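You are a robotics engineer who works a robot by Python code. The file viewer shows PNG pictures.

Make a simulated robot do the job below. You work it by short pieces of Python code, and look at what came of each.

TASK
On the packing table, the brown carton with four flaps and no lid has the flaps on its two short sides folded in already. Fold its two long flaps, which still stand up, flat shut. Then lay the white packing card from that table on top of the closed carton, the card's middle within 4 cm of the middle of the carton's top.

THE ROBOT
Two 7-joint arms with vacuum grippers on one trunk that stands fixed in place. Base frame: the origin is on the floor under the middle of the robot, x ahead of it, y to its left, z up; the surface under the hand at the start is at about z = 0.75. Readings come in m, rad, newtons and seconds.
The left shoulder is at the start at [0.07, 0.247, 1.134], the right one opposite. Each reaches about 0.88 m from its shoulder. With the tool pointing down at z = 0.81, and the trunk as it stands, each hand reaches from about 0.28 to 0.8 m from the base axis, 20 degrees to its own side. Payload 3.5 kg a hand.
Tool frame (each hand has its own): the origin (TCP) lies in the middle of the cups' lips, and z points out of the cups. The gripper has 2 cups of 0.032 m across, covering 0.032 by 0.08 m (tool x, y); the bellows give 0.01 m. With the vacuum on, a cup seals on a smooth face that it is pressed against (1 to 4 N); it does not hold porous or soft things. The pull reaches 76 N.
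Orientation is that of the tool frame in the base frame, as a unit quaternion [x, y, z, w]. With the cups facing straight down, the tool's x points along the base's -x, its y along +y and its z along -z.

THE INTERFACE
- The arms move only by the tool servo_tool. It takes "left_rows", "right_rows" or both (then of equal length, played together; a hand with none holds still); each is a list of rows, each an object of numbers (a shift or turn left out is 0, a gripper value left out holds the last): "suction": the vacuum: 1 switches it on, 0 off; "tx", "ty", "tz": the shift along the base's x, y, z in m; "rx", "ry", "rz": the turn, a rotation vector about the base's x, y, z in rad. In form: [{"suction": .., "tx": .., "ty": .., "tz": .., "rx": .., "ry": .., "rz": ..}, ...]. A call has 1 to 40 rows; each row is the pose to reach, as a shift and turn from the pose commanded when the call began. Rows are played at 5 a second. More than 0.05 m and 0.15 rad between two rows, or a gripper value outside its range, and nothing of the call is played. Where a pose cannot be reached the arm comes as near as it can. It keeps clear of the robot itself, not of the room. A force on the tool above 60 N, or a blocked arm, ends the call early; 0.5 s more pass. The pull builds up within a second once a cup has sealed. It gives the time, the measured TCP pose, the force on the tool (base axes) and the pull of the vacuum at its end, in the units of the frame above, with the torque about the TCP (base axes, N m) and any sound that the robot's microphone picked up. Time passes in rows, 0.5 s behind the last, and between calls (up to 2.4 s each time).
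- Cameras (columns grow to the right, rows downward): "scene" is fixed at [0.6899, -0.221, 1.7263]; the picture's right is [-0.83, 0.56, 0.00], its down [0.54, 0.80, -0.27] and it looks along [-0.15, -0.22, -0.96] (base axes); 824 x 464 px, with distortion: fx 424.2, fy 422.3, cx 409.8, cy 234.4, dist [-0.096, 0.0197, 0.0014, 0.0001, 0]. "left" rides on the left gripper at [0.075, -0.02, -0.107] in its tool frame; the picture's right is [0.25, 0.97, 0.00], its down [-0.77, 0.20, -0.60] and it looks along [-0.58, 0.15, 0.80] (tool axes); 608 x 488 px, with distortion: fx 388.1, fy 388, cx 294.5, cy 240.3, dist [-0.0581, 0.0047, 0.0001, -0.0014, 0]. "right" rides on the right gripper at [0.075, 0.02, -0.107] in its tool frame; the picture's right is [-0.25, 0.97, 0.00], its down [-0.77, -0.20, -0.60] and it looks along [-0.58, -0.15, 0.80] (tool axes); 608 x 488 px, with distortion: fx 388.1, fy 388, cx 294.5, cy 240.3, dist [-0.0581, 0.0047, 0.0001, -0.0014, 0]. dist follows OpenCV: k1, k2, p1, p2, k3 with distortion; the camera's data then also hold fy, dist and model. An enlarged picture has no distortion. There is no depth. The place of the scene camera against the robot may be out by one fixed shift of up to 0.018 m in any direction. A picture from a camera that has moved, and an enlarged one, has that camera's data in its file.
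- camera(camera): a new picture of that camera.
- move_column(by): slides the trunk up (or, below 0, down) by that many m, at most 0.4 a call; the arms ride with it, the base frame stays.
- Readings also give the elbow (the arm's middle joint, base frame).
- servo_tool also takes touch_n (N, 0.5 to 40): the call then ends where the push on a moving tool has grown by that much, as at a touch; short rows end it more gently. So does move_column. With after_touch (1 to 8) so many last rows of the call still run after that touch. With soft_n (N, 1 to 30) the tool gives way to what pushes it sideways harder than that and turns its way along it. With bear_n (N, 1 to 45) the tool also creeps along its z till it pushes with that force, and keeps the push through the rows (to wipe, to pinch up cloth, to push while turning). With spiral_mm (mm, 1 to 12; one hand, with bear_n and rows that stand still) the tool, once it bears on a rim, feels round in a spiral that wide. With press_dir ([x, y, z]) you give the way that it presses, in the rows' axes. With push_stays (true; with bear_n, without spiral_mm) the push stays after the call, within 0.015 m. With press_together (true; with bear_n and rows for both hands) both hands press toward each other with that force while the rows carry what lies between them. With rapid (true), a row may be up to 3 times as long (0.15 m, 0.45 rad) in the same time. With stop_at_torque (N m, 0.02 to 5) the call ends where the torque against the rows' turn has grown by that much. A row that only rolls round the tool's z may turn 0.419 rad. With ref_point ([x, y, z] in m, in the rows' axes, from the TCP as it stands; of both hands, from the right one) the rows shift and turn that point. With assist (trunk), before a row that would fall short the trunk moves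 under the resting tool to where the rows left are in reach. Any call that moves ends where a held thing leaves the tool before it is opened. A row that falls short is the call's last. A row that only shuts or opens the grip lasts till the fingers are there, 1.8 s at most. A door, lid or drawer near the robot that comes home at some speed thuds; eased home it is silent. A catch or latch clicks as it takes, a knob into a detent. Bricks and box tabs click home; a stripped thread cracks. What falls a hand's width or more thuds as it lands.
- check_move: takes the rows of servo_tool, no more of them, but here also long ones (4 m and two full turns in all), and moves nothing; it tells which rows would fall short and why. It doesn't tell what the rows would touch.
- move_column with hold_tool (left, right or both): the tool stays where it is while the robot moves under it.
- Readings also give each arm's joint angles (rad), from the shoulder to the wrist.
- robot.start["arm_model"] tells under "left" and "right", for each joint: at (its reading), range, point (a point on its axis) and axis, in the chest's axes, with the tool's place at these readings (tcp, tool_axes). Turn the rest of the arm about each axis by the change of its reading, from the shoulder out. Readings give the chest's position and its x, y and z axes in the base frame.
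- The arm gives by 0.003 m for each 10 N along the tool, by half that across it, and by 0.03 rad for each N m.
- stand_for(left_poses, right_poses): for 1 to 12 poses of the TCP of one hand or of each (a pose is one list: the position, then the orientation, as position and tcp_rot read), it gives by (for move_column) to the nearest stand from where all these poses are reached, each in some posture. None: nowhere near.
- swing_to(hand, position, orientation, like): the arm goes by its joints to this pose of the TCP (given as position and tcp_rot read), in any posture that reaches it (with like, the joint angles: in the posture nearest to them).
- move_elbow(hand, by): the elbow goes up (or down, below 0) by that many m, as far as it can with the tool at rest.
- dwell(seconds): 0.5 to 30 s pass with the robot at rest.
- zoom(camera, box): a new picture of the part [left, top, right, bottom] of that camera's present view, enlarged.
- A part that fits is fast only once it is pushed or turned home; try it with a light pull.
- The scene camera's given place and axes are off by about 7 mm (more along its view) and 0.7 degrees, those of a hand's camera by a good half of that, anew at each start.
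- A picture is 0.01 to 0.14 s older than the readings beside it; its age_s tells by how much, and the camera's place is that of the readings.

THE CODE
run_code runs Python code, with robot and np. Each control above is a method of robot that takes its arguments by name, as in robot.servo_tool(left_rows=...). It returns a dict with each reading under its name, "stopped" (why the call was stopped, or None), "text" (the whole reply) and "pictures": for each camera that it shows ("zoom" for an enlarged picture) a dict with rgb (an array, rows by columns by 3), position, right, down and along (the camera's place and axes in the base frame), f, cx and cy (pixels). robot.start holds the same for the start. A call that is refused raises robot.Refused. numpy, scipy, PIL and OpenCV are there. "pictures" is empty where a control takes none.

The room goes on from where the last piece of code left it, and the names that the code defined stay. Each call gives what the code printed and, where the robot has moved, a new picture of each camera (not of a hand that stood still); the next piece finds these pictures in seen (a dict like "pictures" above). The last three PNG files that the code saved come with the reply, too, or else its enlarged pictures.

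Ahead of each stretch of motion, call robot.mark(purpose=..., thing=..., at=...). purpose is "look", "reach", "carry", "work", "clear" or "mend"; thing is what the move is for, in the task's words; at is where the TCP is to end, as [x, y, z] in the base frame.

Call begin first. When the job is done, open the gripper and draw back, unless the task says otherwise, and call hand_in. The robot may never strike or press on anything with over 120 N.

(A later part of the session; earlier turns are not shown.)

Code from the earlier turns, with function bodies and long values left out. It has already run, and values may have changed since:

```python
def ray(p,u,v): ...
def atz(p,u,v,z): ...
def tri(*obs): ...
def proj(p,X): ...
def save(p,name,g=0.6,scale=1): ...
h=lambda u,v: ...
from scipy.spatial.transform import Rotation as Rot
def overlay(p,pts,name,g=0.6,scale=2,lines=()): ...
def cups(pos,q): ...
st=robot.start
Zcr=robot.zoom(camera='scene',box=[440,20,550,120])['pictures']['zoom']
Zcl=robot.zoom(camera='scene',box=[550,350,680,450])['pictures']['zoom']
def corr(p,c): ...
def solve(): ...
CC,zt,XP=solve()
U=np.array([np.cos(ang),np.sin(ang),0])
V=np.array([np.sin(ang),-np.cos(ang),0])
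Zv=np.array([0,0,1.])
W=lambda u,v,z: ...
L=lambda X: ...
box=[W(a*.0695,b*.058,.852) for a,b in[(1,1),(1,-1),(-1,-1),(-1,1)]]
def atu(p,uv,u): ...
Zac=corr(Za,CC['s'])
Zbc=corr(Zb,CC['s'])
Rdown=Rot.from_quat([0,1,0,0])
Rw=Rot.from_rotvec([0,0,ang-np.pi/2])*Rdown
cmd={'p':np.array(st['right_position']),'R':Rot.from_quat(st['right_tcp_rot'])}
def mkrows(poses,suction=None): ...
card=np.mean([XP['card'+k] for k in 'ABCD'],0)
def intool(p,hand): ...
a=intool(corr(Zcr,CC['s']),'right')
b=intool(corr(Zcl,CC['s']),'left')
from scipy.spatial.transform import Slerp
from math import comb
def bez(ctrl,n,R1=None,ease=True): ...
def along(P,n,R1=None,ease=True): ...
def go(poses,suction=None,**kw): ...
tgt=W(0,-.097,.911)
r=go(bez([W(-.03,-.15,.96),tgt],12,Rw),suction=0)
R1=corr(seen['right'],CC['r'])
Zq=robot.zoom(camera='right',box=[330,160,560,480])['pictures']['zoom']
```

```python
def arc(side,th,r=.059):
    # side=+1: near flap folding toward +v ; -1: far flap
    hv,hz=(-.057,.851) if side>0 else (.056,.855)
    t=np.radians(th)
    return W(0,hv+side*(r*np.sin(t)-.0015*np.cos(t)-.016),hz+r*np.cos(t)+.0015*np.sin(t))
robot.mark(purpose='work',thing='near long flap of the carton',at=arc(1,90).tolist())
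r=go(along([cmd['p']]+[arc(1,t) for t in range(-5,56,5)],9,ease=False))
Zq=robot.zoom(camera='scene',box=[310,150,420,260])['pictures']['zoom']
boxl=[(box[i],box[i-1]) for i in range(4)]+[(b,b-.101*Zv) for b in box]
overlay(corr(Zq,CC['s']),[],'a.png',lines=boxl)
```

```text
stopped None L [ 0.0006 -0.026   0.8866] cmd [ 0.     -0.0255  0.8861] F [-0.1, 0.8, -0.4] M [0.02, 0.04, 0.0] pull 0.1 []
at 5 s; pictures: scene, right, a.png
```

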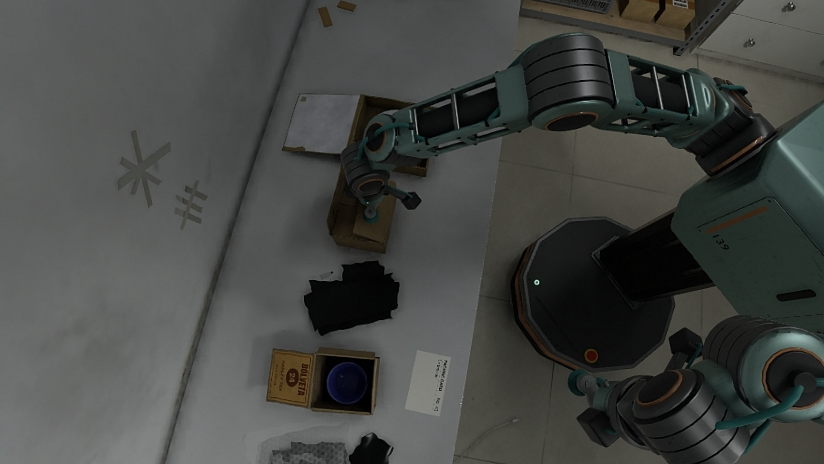

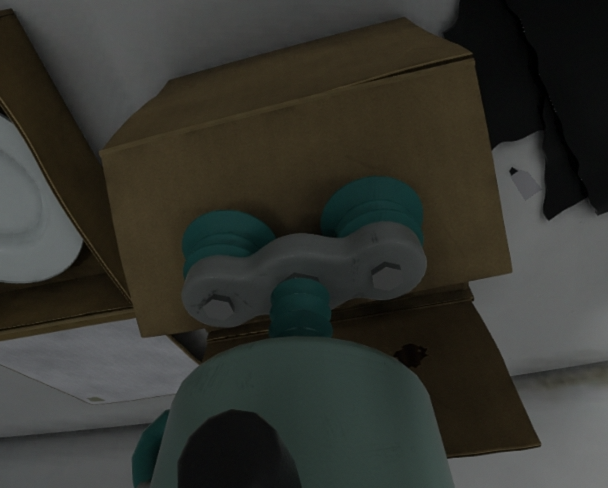

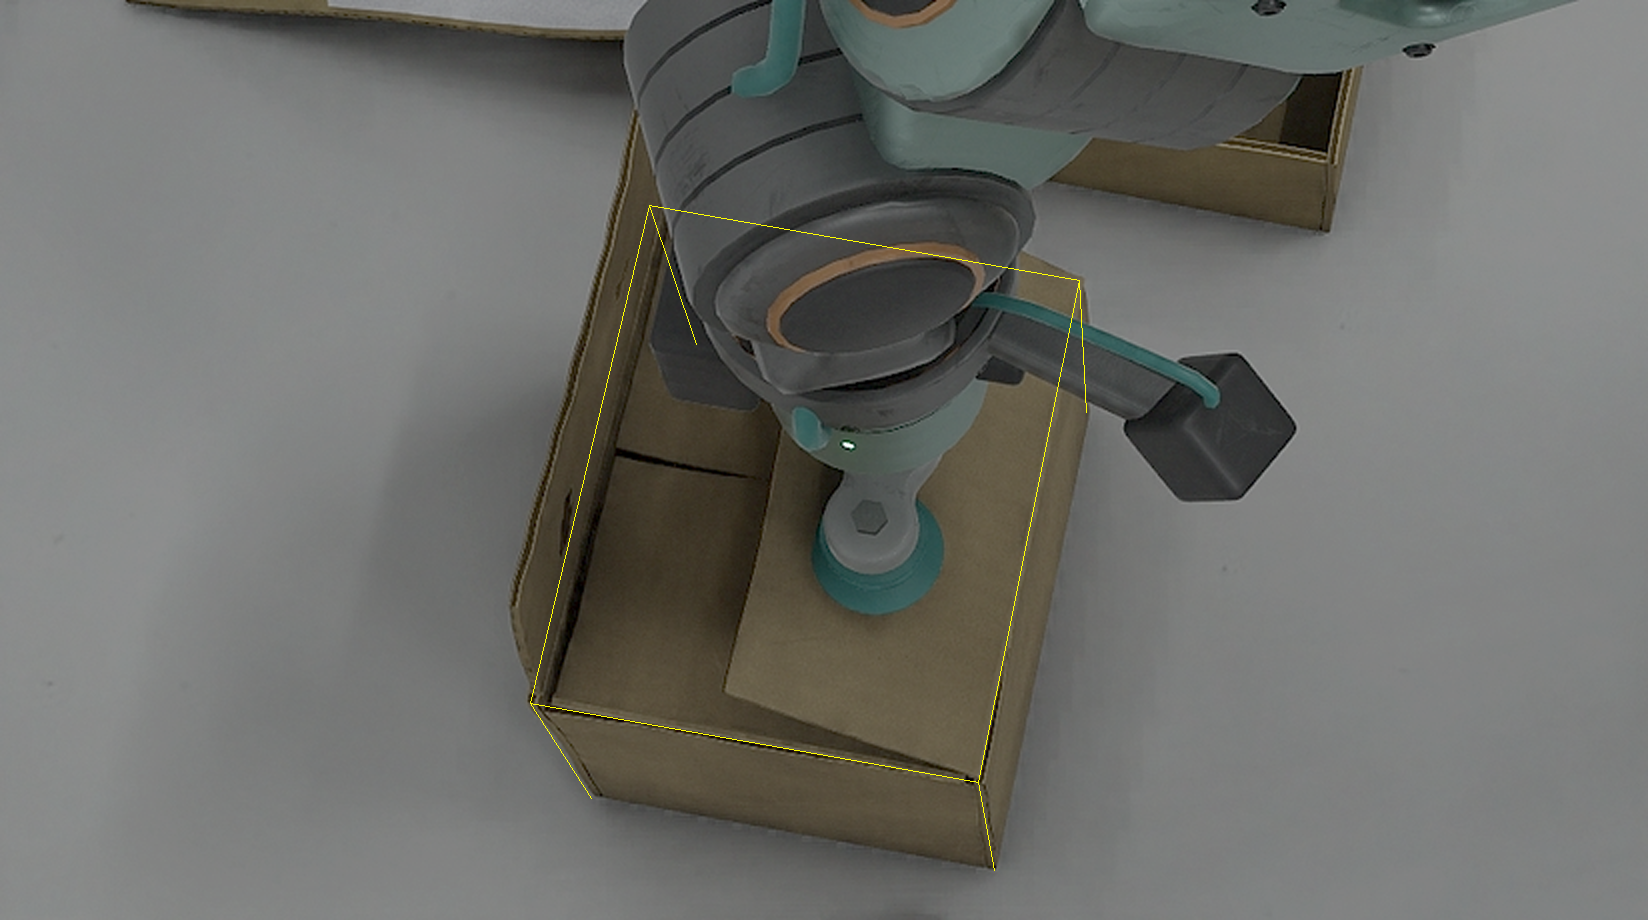

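```python
r=go(along([cmd['p']]+[arc(1,t) for t in range(60,91,5)]+[arc(1,94)],9,ease=False),touch_n=3)
print(r['text'])
Zq=robot.zoom(camera='scene',box=[310,150,420,260])['pictures']['zoom']
overlay(corr(Zq,CC['s']),[],'a.png',lines=boxl)
```

```text
stopped None L [ 0.0009 -0.0155  0.849 ] cmd [-0.     -0.014   0.8484] F [1.3, -0.2, 2.2] M [-0.01, 0.01, -0.01] pull 0.1 ['heard: thud']
time: 7.4
left_position: [0.5277, -0.042, 1.1627]
left_tcp_rot: [0.0, 1.0, 0.0, -0.001]
left_ft_force: [0.2, 0.3, -0.6]
left_moment: [0.01, 0.01, -0.01]
left_pull: 0.1
left_joint angles: [2.543, -0.236, 0.805, 1.213, 0.904, -1.218, -0.079]
left_elbow: [0.2805, 0.142, 1.4026]
right_position: [0.5858, -0.5089, 0.849]
right_tcp_rot: [0.375, 0.927, 0.002, -0.002]
right_ft_force: [1.3, -0.2, 2.2]
right_moment: [-0.01, 0.01, -0.01]
right_pull: 0.1
right_joint angles: [2.056, 0.344, -0.382, 1.297, -0.25, -0.724, 0.461]
right_elbow: [0.3767, -0.3781, 1.2644]
right joints allow a turn about the tool's z of: [3.491, -4.189]
trunk travel left (down, up): [-0.63, 0.21]
chest position: [0.0003, 0.0007, 1.134]
chest axes: [[1.0, 0.0, 0.0], [0.0, 1.0, 0.0], [0.0, 0.0, 1.0]]
heard: thud
at 7 s; pictures: scene, right, a.png
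```

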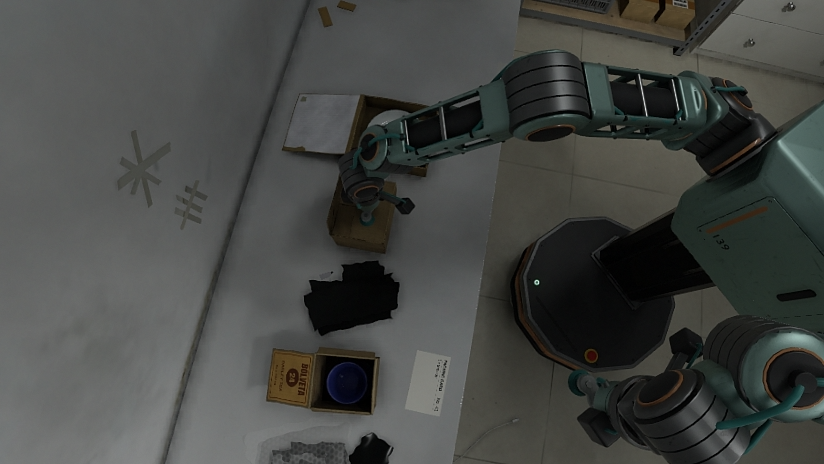

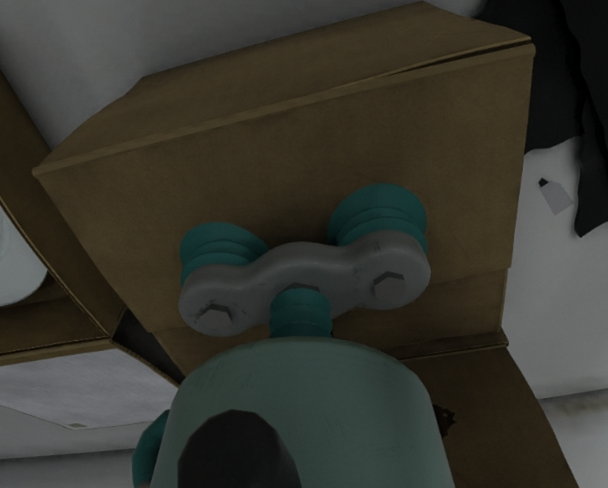

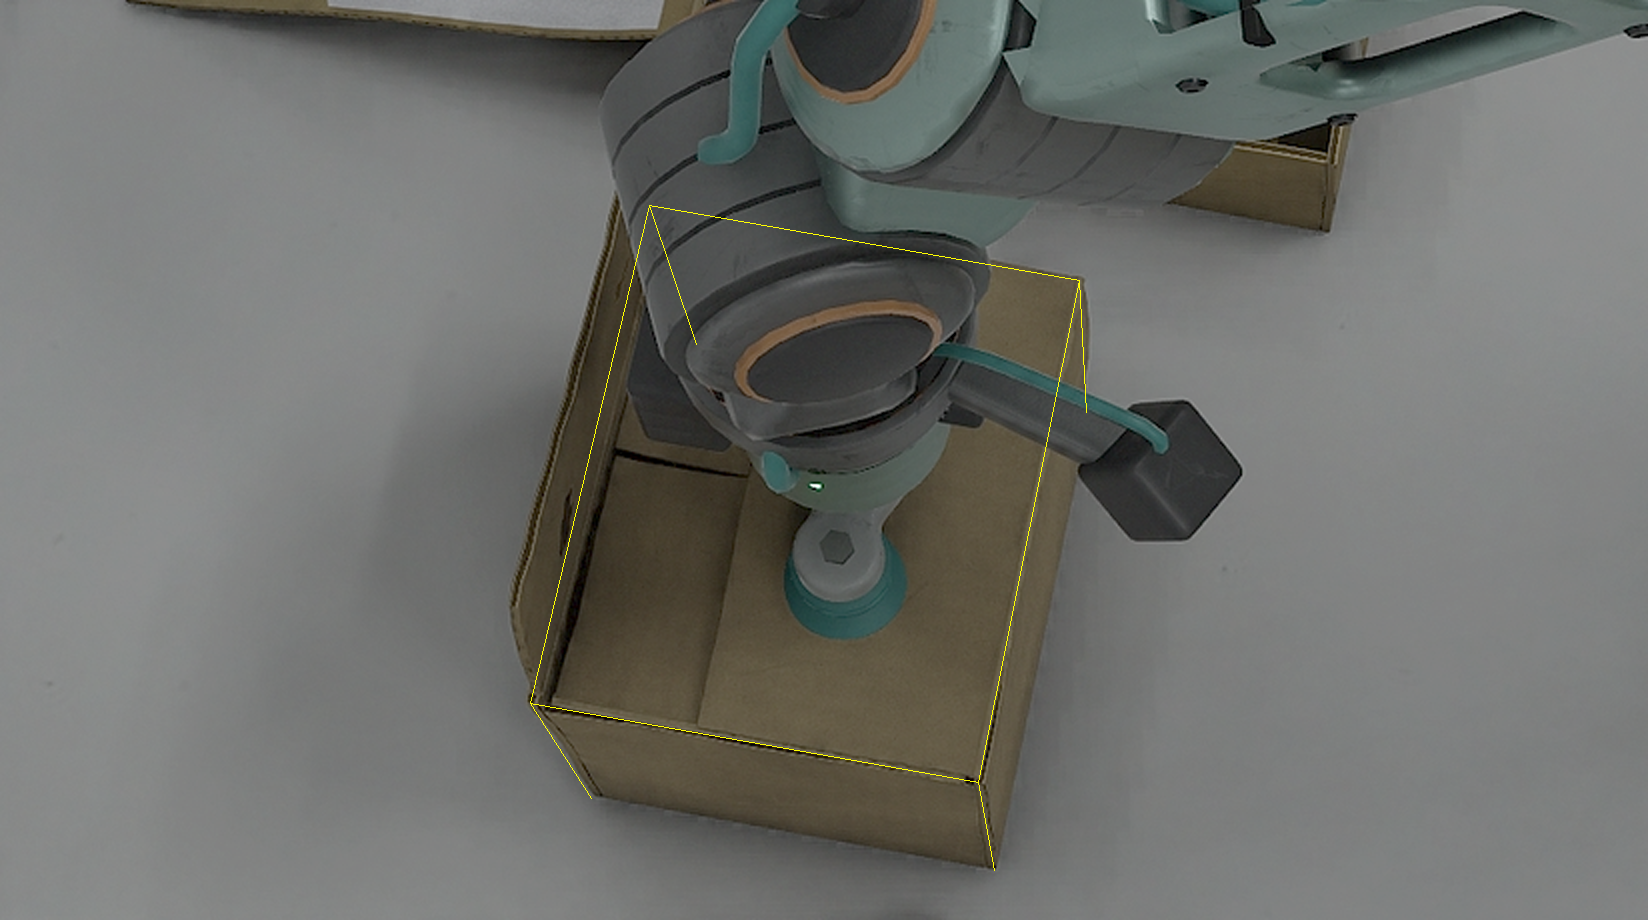

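```python
from scipy.interpolate import CubicSpline
def spl(way,n,R1=None,ease=True):
    P=np.array([cmd['p']]+list(way));s=np.r_[0,np.cumsum(np.linalg.norm(np.diff(P,axis=0),axis=1))]
    return along(CubicSpline(s,P,bc_type='natural')(np.linspace(0,s[-1],300)),n,R1,ease)
tgt=W(0,.083,.915)
ps=spl([W(0,-.013,.885),W(0,0,.930),W(0,.03,.952),W(0,.062,.951),W(0,.081,.934),tgt],12)
print(np.array([L(p) for p,_ in ps]))
robot.mark(purpose='reach',thing='far long flap of the carton',at=tgt.tolist())
r=go(ps)
Zq=robot.zoom(camera='scene',box=[310,150,420,260])['pictures']['zoom']
overlay(corr(Zq,CC['s']),[],'a.png',lines=boxl)
```

```text
[[-0.     -0.014   0.8523]
 [ 0.     -0.0139  0.8632]
 [ 0.     -0.0134  0.8796]
 [ 0.     -0.0112  0.9001]
 [ 0.     -0.0044  0.9224]
 [-0.      0.0108  0.9416]
 [-0.      0.0327  0.9528]
 [-0.      0.0559  0.953 ]
 [ 0.      0.074   0.9436]
 [-0.      0.0823  0.9298]
 [-0.      0.0831  0.9189]
 [-0.      0.083   0.915 ]]
stopped None L [-0.0005  0.083   0.9126] cmd [-0.     0.083  0.915] F [0.4, -1.0, -0.4] M [-0.02, 0.01, 0.02] pull 0.0 []
at 10 s; pictures: scene, right, a.png
```

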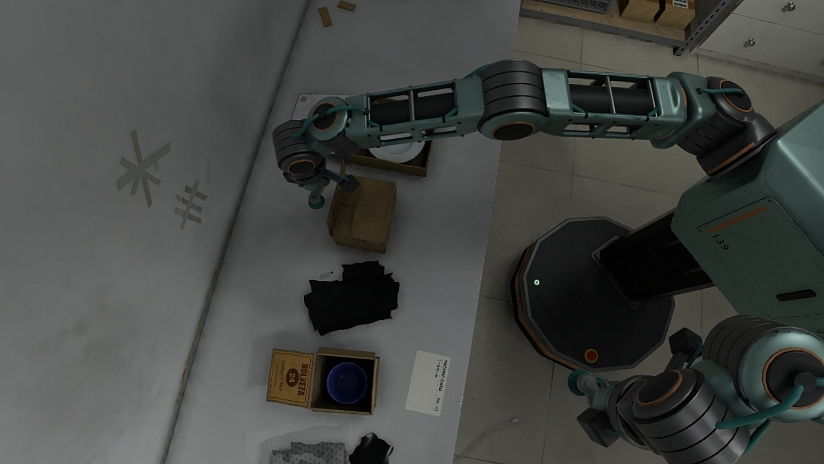

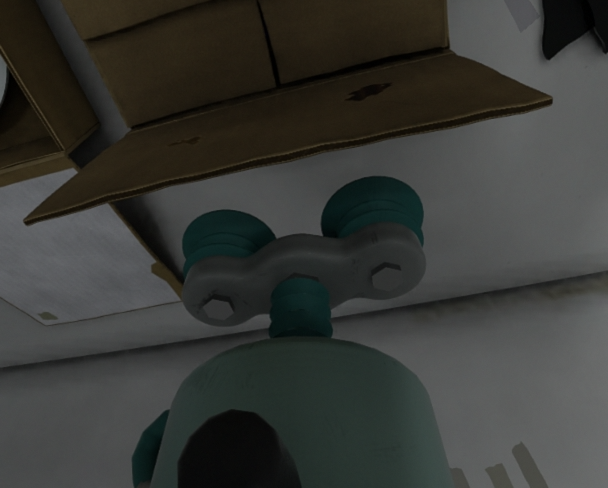

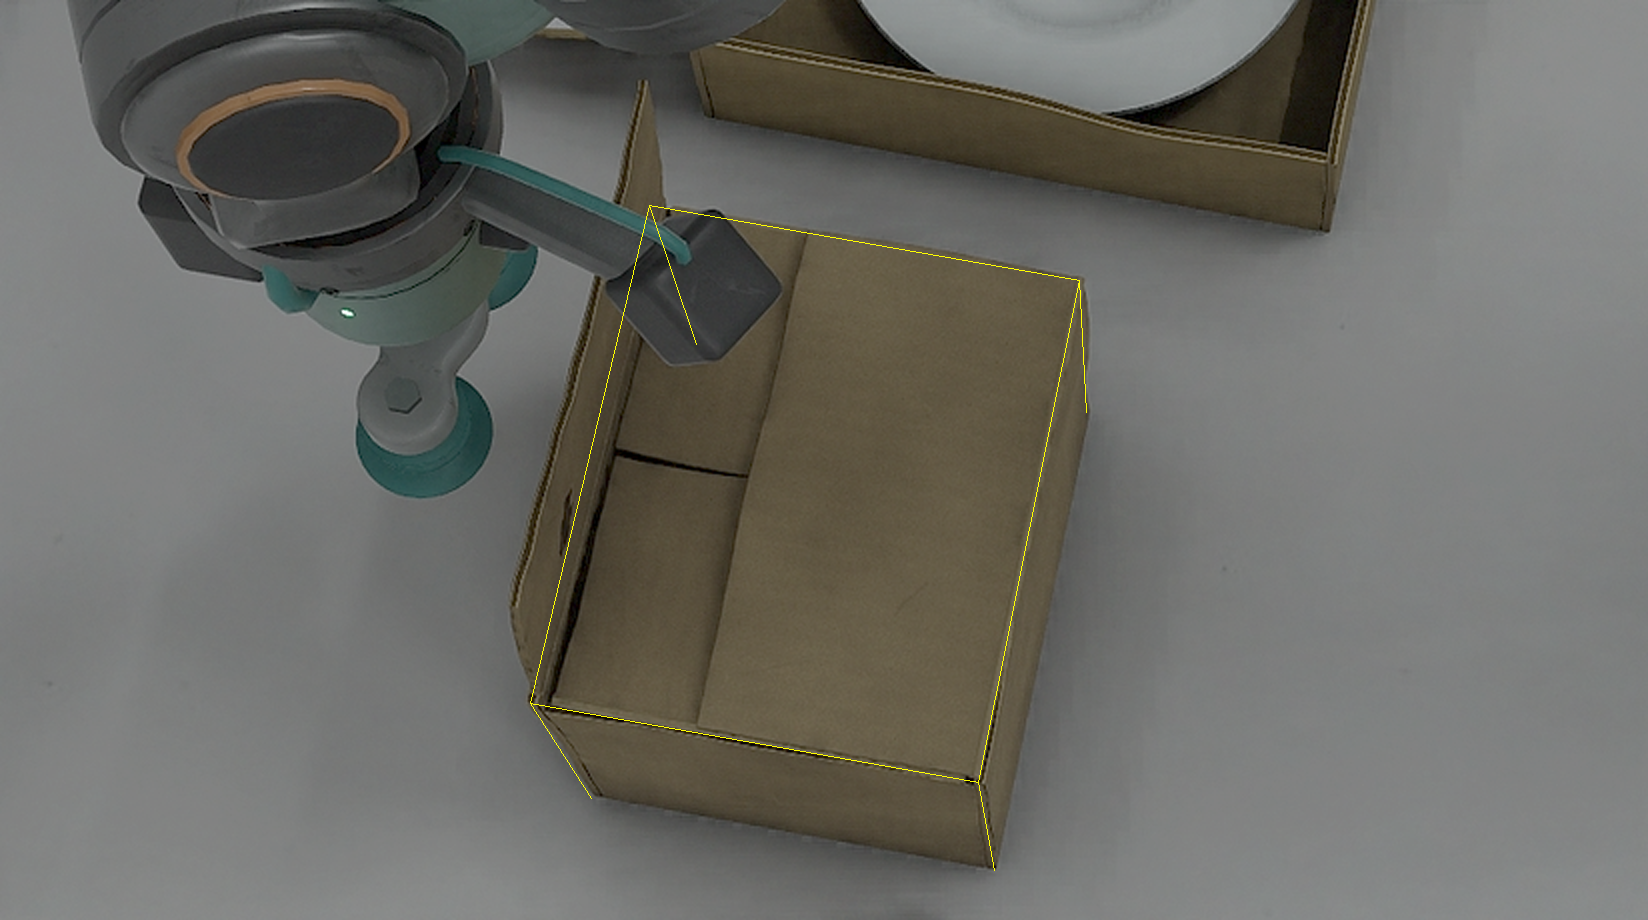

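```python
ths=[-3,5,13,21,29,37,45,53,61,68,74,79,83,86,88,90,92,94]
robot.mark(purpose='work',thing='far long flap of the carton',at=arc(-1,94).tolist())
r=go([(arc(-1,t),Rw) for t in ths],touch_n=4)
Zq=robot.zoom(camera='scene',box=[310,150,420,260])['pictures']['zoom']
overlay(corr(Zq,CC['s']),[],'a.png',lines=boxl)
```

```text
stopped None L [-0.0002  0.0126  0.8522] cmd [-0.      0.013   0.8524] F [0.4, 0.8, 2.3] M [-0.01, 0.0, 0.01] pull 0.0 ['heard: thud']
at 16 s; pictures: scene, right, a.png
```

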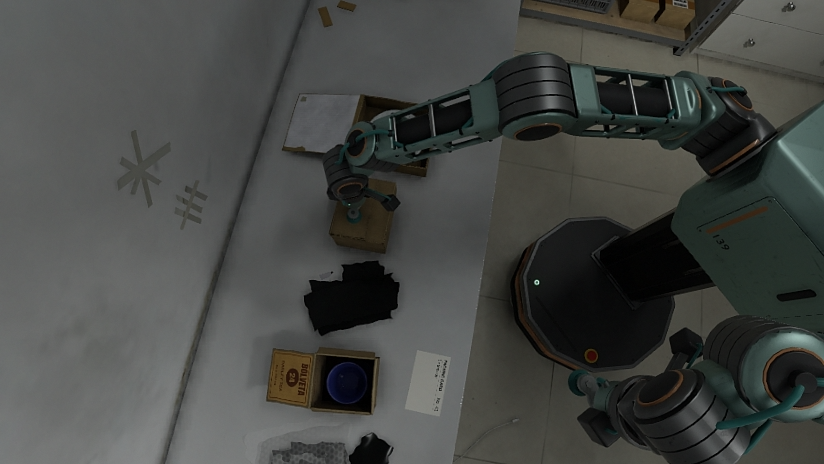

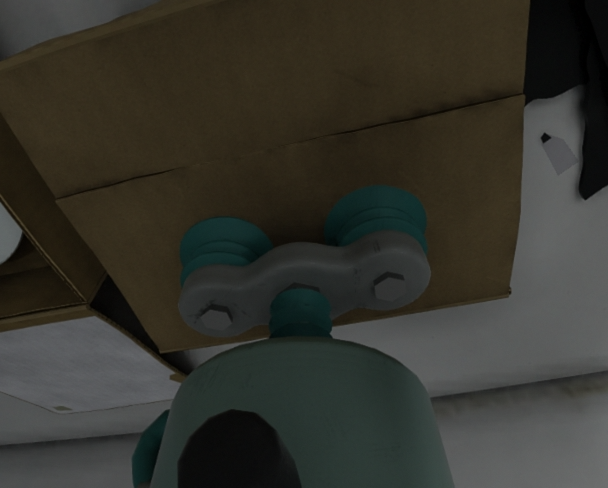

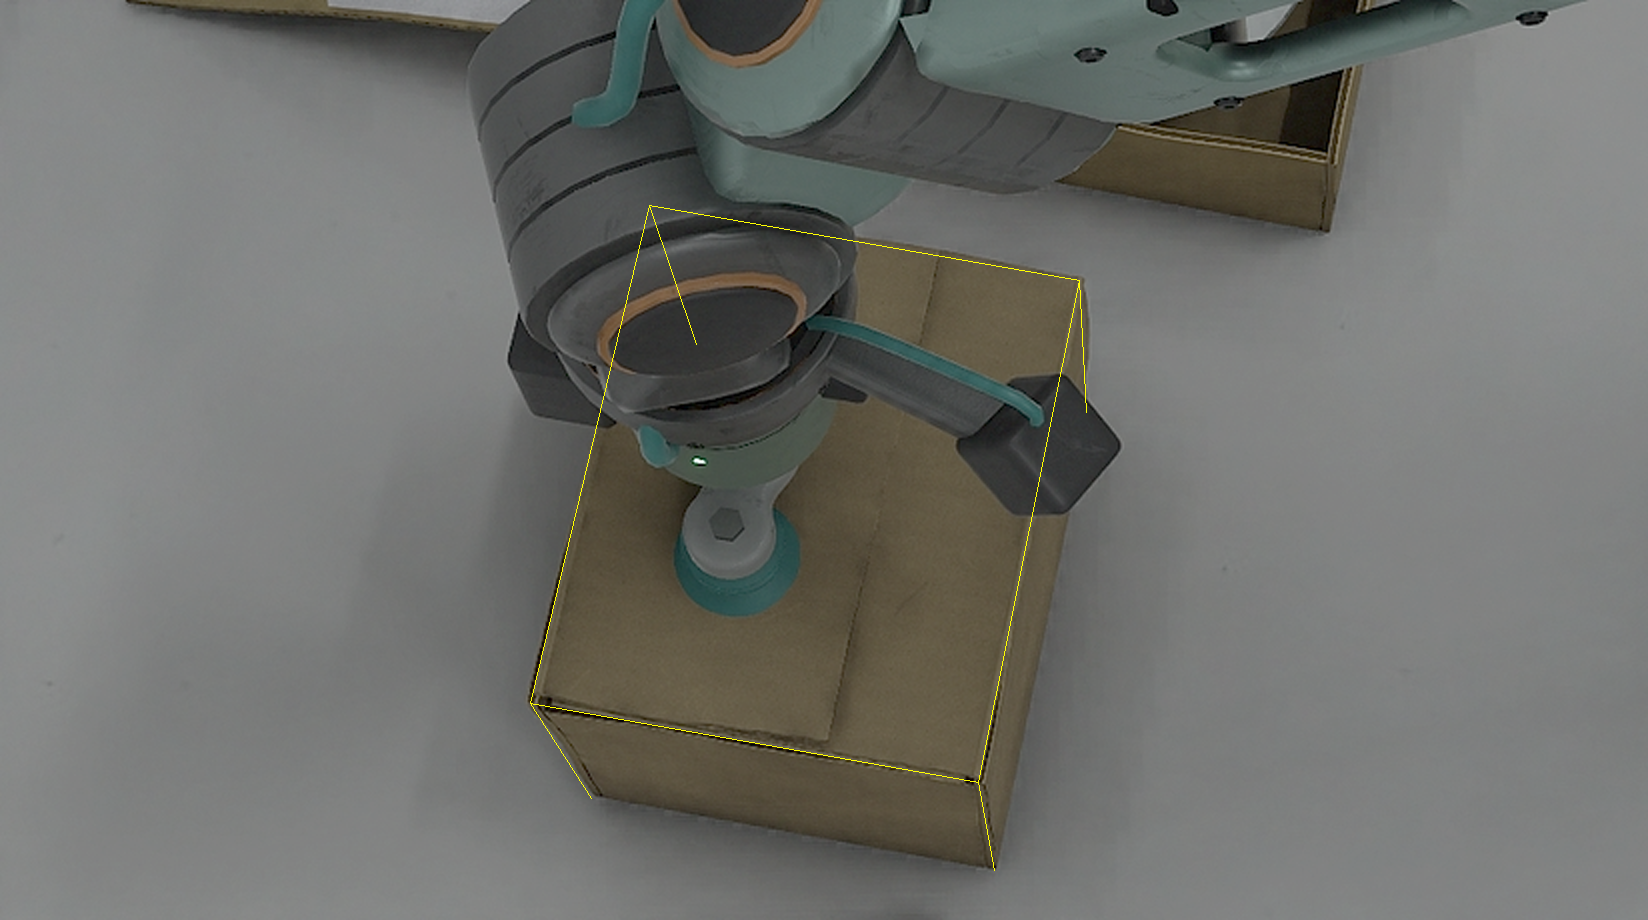

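```python
Rc=Rot.from_rotvec([0,0,np.radians(43.7)-np.pi/2])*Rdown
lc_=L(card);print(lc_)
tgt=card+[0,0,.018]
ps=bez([W(0,.013,.95),W(.12,-.12,.91),W(lc_[0],lc_[1],.90),tgt],17,Rc)
print(np.array([L(p) for p,_ in ps]))
robot.mark(purpose='reach',thing='white packing card',at=card.tolist())
r=go(ps)
Zq=robot.zoom(camera='scene',box=[310,150,420,260])['pictures']['zoom']
overlay(corr(Zq,CC['s']),[],'a.png')
overlay(corr(robot.camera(camera='right')['pictures']['right'],CC['r']),[],'b.png',lines=[(XP['card'+a],XP['card'+b]) for a,b in ['AB','BC','CD','DA']])
```

```text
[ 0.335  -0.2042  0.7508]
[[ 0.0001  0.0129  0.8573]
 [ 0.002   0.0109  0.8709]
 [ 0.0105  0.0024  0.8889]
 [ 0.0285 -0.0142  0.9028]
 [ 0.0538 -0.0355  0.9099]
 [ 0.0837 -0.0588  0.9119]
 [ 0.117  -0.0828  0.9099]
 [ 0.1524 -0.1065  0.9046]
 [ 0.1886 -0.129   0.8963]
 [ 0.2244 -0.1498  0.8851]
 [ 0.2582 -0.168   0.8706]
 [ 0.2881 -0.1831  0.8526]
 [ 0.3117 -0.1942  0.8312]
 [ 0.3267 -0.2008  0.8081]
 [ 0.3333 -0.2035  0.7876]
 [ 0.3349 -0.2042  0.7737]
 [ 0.335  -0.2042  0.7688]]
stopped None L [ 0.3346 -0.2047  0.7661] cmd [ 0.335  -0.2042  0.7688] F [-0.4, -0.1, 0.1] M [0.03, -0.02, -0.01] pull 0.1 []
at 19 s; pictures: scene, right, a.png, b.png
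```

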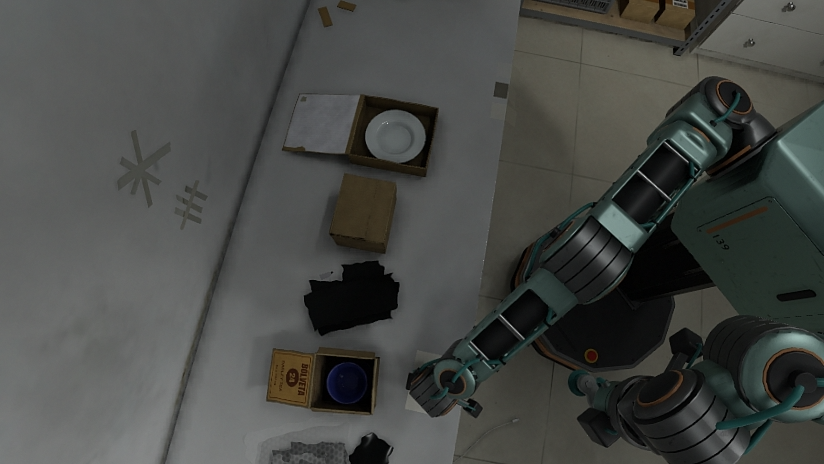

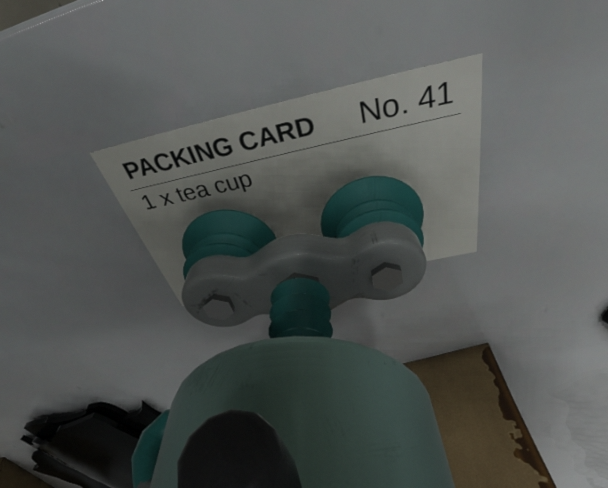

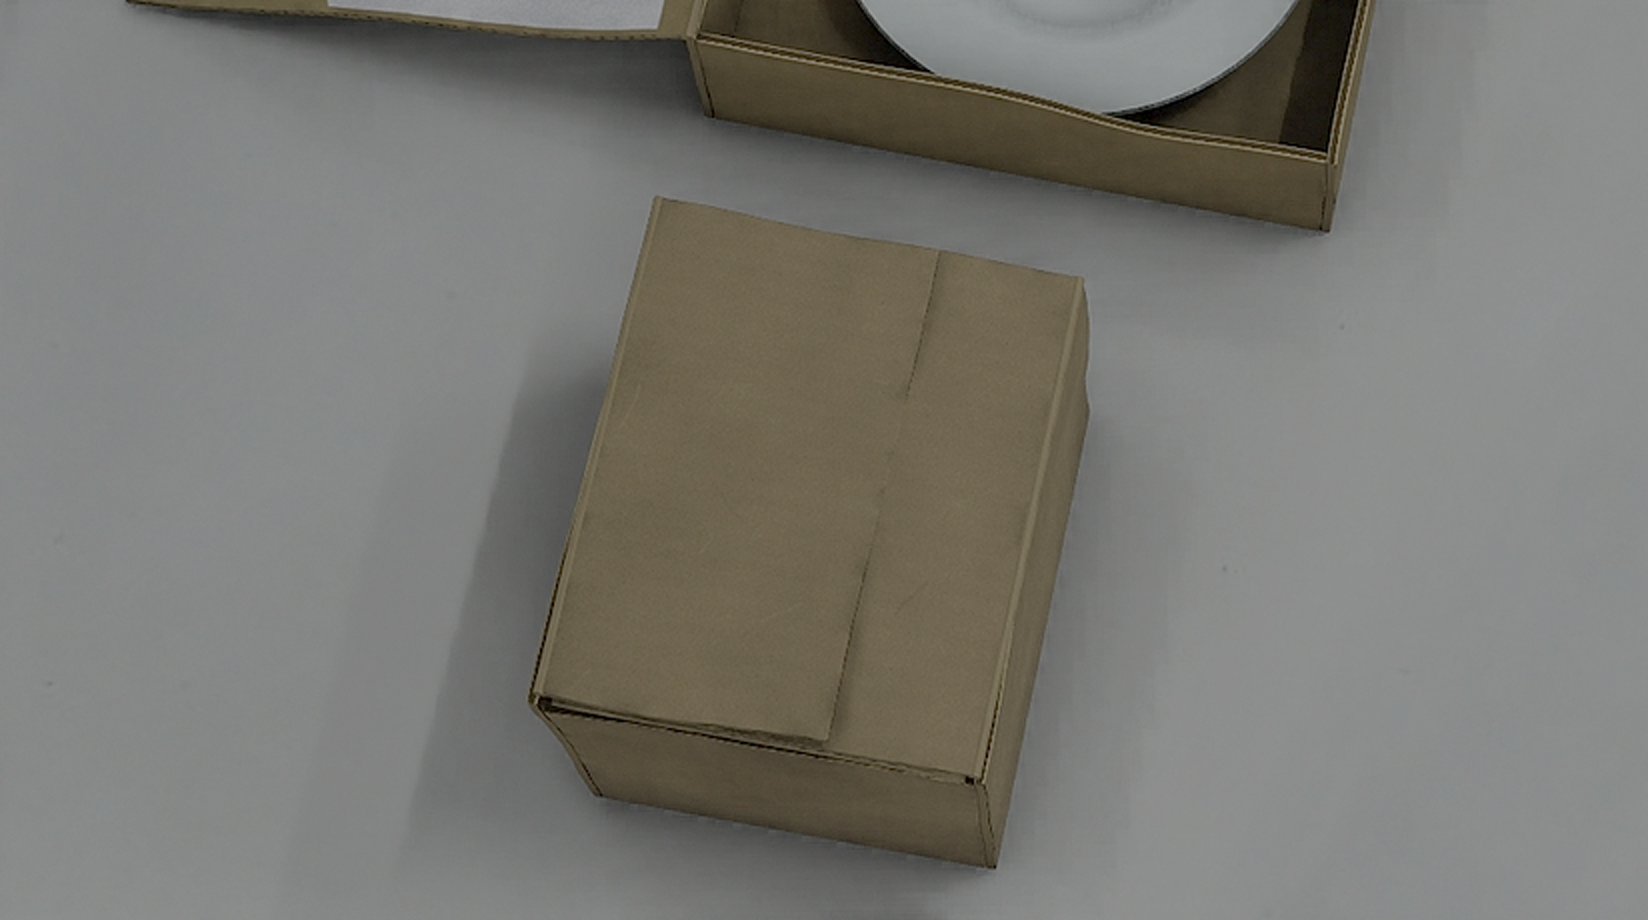

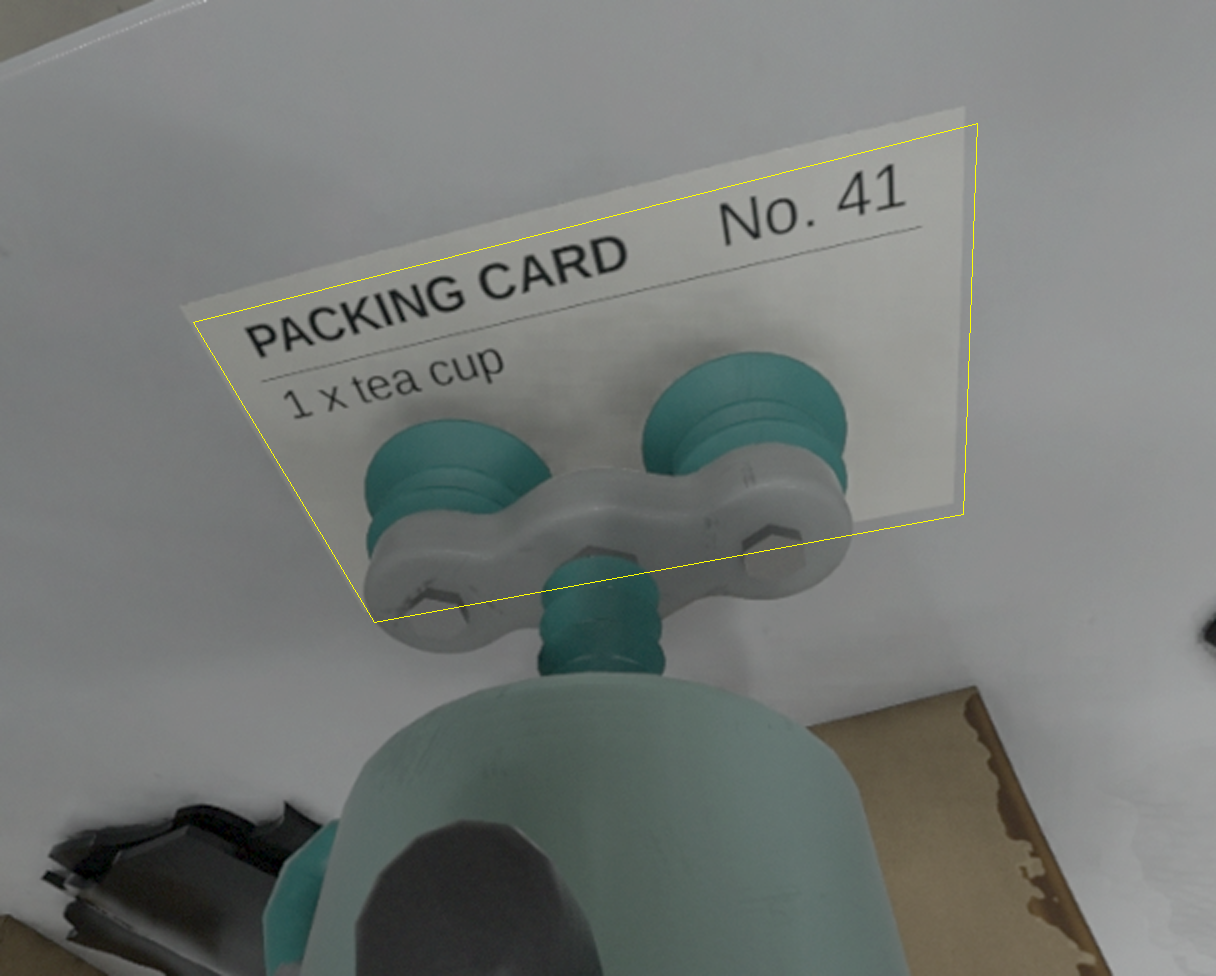

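```python
g=card-.001*U-.002*V
robot.mark(purpose='reach',thing='white packing card',at=[g[0],g[1],.747])
r=go([(np.array([g[0],g[1],z]),Rc) for z in (.764,.759,.755,.752,.7495,.7475,.746)],suction=1,touch_n=4)
print(r['text'])
```

```text
stopped stopped in row 7 (right hand): the force on the tool changed by as much as was asked; the commanded pose now lies on the row's line, as far along as the tool got L [ 0.3348 -0.2067  0.7493] cmd [ 0.3348 -0.2067  0.7493] F [0.5, 0.5, 1.2] M [-0.03, 0.02, 0.05] pull 7.7 []
time: 21.4
left_position: [0.5277, -0.0418, 1.1626]
left_tcp_rot: [0.0, 1.0, 0.0, -0.001]
left_ft_force: [-0.1, 0.5, 0.2]
left_moment: [0.01, 0.01, 0.01]
left_pull: 0.1
left_joint angles: [2.543, -0.236, 0.803, 1.213, 0.902, -1.218, -0.079]
left_elbow: [0.2842, 0.141, 1.4028]
right_position: [0.6815, -0.1362, 0.7493]
right_tcp_rot: [0.392, 0.92, 0.001, 0.001]
right_ft_force: [0.5, 0.5, 1.2]
right_moment: [-0.03, 0.02, 0.05]
right_pull: 7.7
right_joint angles: [1.7, -0.175, 0.03, 0.892, 0.005, -0.803, 0.976]
right_elbow: [0.4229, -0.1846, 1.1483]
right joints allow a turn about the tool's z of: [3.142, -5.061]
trunk travel left (down, up): [-0.63, 0.21]
chest position: [0.0003, 0.0007, 1.134]
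chest axes: [[1.0, 0.0, 0.0], [0.0, 1.0, 0.0], [0.0, 0.0, 1.0]]
stopped in row 7 (right hand): the force on the tool changed by as much as was asked; the commanded pose now lies on the row's line, as far along as the tool got
at 21 s; pictures: scene, right
```

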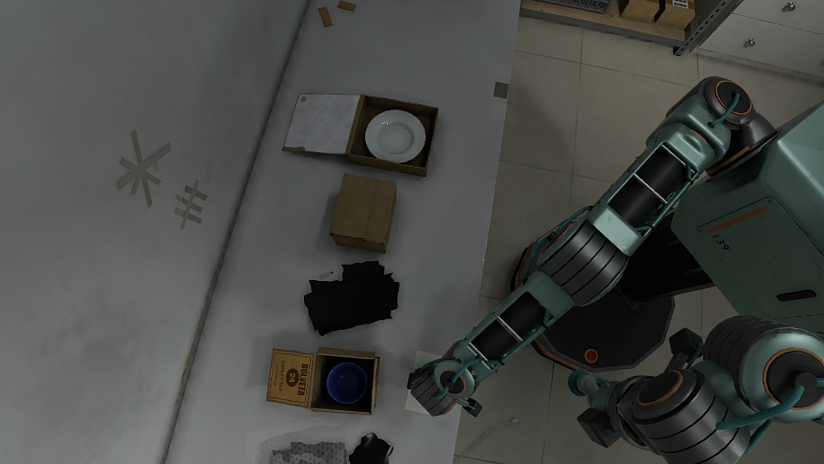

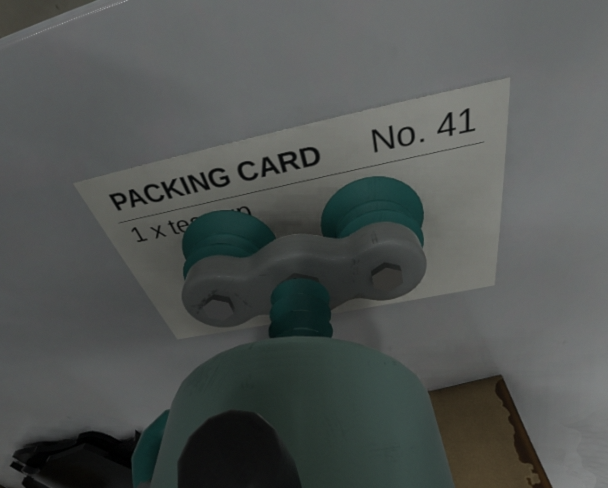

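```python
l0=L(cmd['p'])
tgt=W(0,.003,.874)
ps=bez([W(l0[0],l0[1],.90),W(.14,-.13,.94),W(0,.003,.96),tgt],19,Rw)
print(np.array([L(p) for p,_ in ps]))
robot.mark(purpose='carry',thing='white packing card',at=W(0,.003,.855).tolist())
r=go(ps)
```

```text
[[ 0.3347 -0.2067  0.7534]
 [ 0.3339 -0.2064  0.765 ]
 [ 0.3308 -0.2051  0.7829]
 [ 0.3231 -0.2018  0.8054]
 [ 0.309  -0.1955  0.8298]
 [ 0.2883 -0.1856  0.8534]
 [ 0.2621 -0.1724  0.8742]
 [ 0.2321 -0.1564  0.8917]
 [ 0.1999 -0.1382  0.9058]
 [ 0.1668 -0.1184  0.9165]
 [ 0.1339 -0.0976  0.9238]
 [ 0.1023 -0.0764  0.9279]
 [ 0.073  -0.0556  0.9284]
 [ 0.0468 -0.0359  0.925 ]
 [ 0.025  -0.0186  0.9171]
 [ 0.0096 -0.0056  0.9044]
 [ 0.002   0.0012  0.8894]
 [ 0.0001  0.0029  0.8781]
 [ 0.      0.003   0.874 ]]
stopped None L [-0.0012  0.0018  0.8732] cmd [0.    0.003 0.874] F [0.3, -0.1, -0.3] M [-0.02, 0.0, 0.01] pull 8.3 []
at 26 s; pictures: scene, right
```

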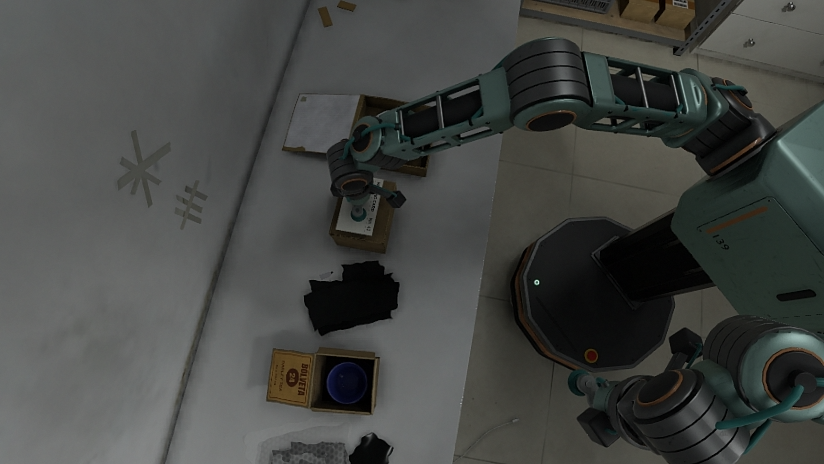

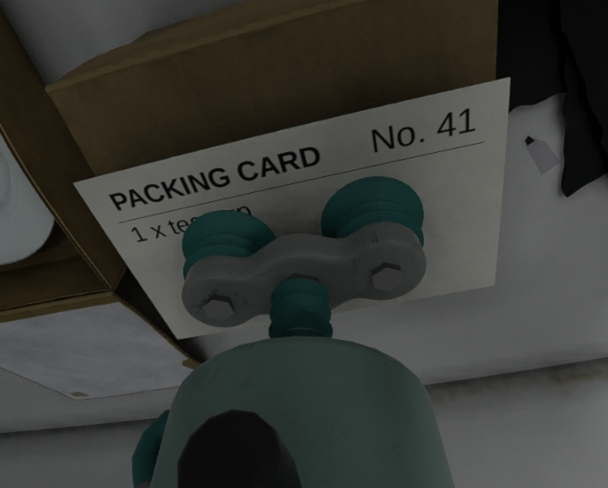

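```python
r=go([(W(0,.003,z),Rw) for z in (.869,.864,.860,.857,.855,.8535)],touch_n=2.5)
```

```text
stopped stopped in row 6 (right hand): the force on the tool changed by as much as was asked; the commanded pose now lies on the row's line, as far along as the tool got L [-0.0002  0.0041  0.8567] cmd [-0.0002  0.0041  0.8567] F [0.0, 0.0, 0.7] M [0.02, -0.06, 0.02] pull 7.8 []
at 27 s; pictures: scene, right
```

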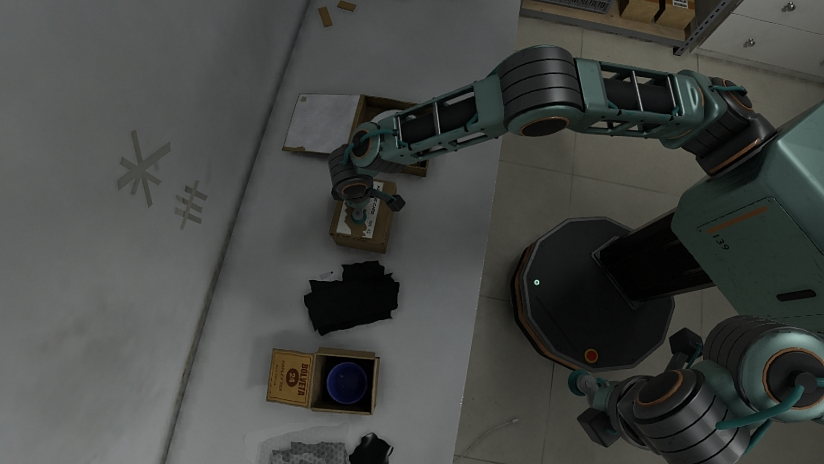

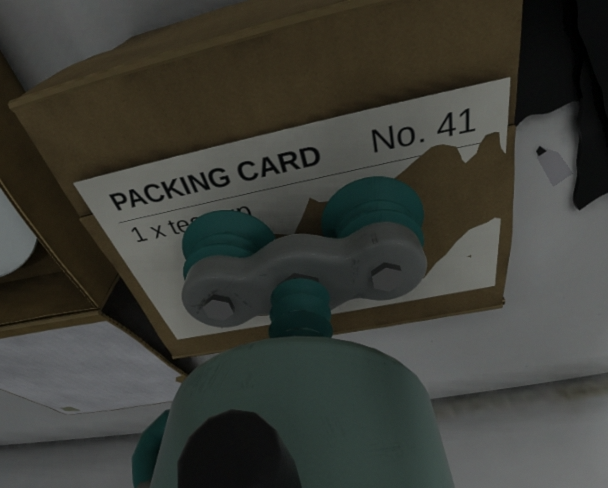

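```python
tgt=W(-.03,-.13,1.02)
robot.mark(purpose='clear',thing='white packing card',at=tgt.tolist())
r=go([(cmd['p'],Rw)]*2,suction=0)
if r['right_pull']<1:
    r=go(bez([W(0,.004,.97),tgt],10))
Zq=robot.zoom(camera='scene',box=[320,165,410,260])['pictures']['zoom']
overlay(corr(Zq,CC['s']),[],'a.png')
```

```text
stopped None L [-0.0003  0.0043  0.8565] cmd [-0.0002  0.0041  0.8567] F [-0.2, 0.0, 1.2] M [-0.02, -0.02, -0.02] pull 0.0 []
stopped None L [-0.03   -0.1297  1.0189] cmd [-0.03 -0.13  1.02] F [-0.2, 1.0, -0.1] M [-0.02, 0.01, 0.01] pull 0.1 []
at 30 s; pictures: scene, right, a.png
```

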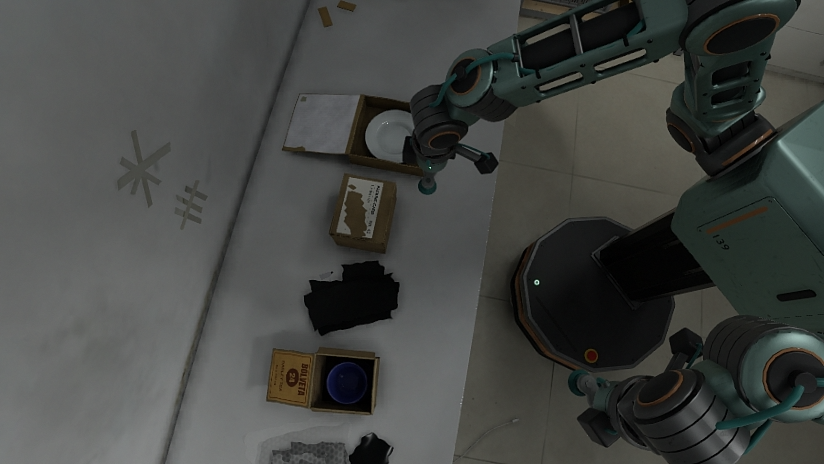

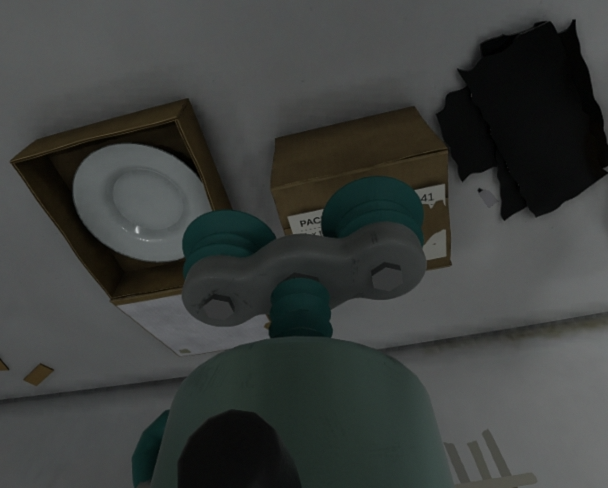

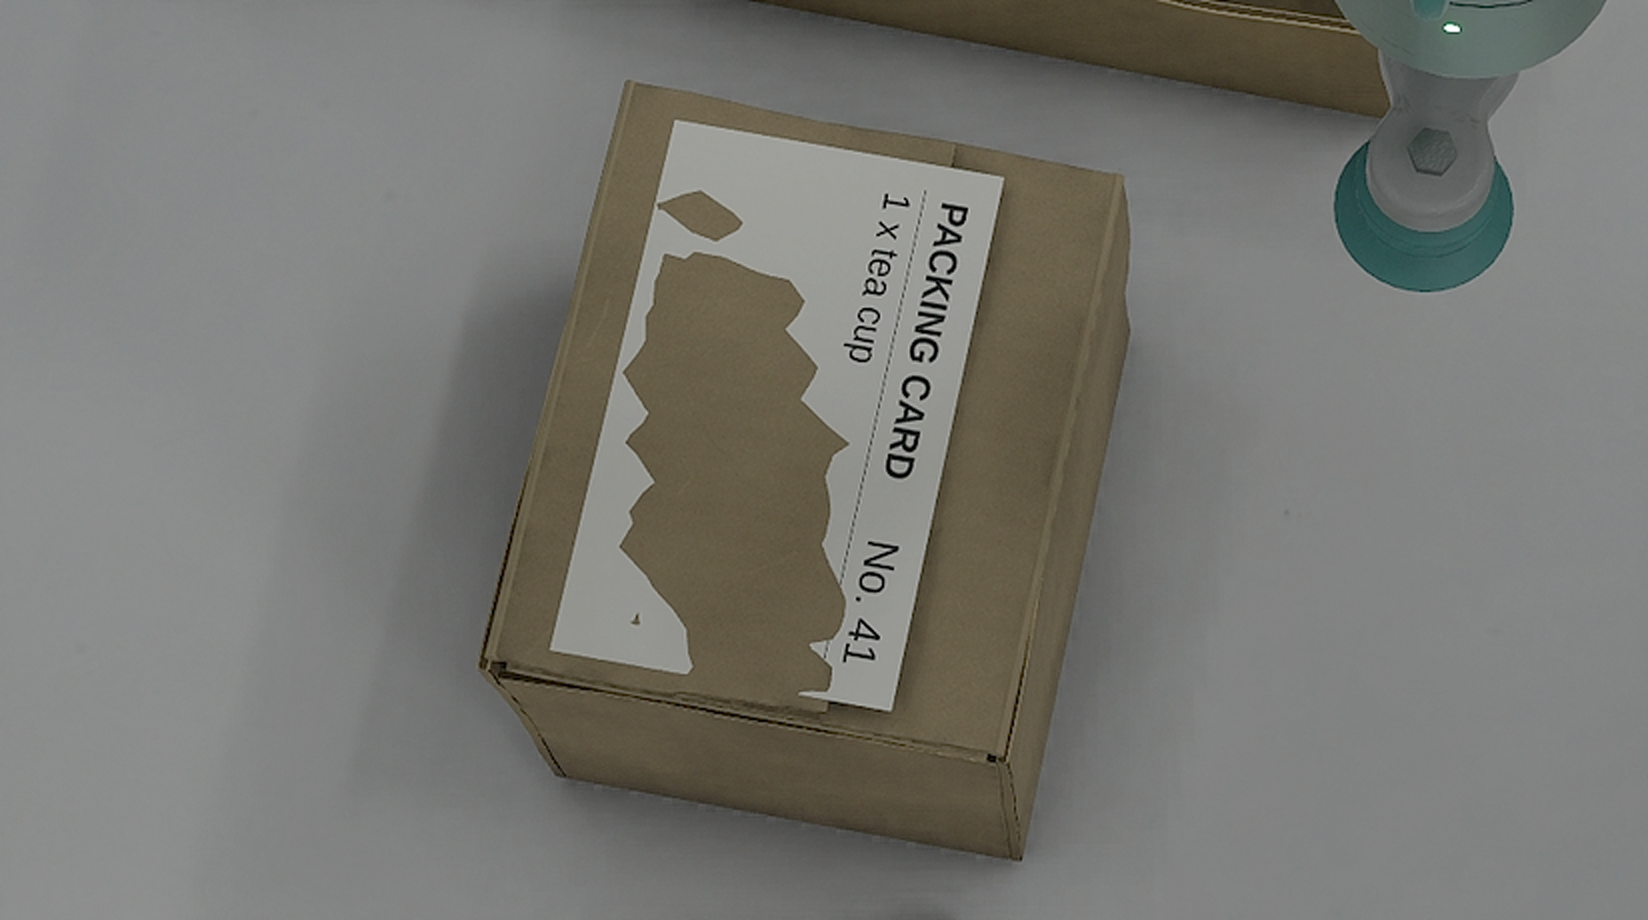

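```python
Q=corr(Zq,CC['s']);Rr=corr(seen['right'],CC['r'])
cc=np.mean([atz(Q,*h(*q),.857) for q in [(675,120),(1004,177),(892,711),(550,649)]],0)
bc=np.mean([atz(Q,*h(*q),z) for q,z in [((626,80),.856),((1124,175),.852),((1010,762),.851),((480,665),.854)]],0)
print(L(cc),L(bc),np.linalg.norm((cc-bc)[:2]))
for a_,b_ in [((1004,177),(288,215)),((892,711),(445,184)),((550,649),(446,256))]:
    x,e=tri((Q,*h(*a_)),(Rr,*b_));print(L(x),e)
```

```text
[0.0006 0.0049 0.857 ] [-0.0006 -0.0013  0.8533] 0.006336832566195382
[-0.0629 -0.0331  0.855 ] [0.0007, 0.0007]
[ 0.0644 -0.0333  0.8579] [0.0001, 0.0001]
[0.0641 0.0429 0.8569] [0.0003, 0.0003]
at 30 s; pictures: none, as the robot has not moved
```

Request:
hand_in()

```text
Handed in.
```

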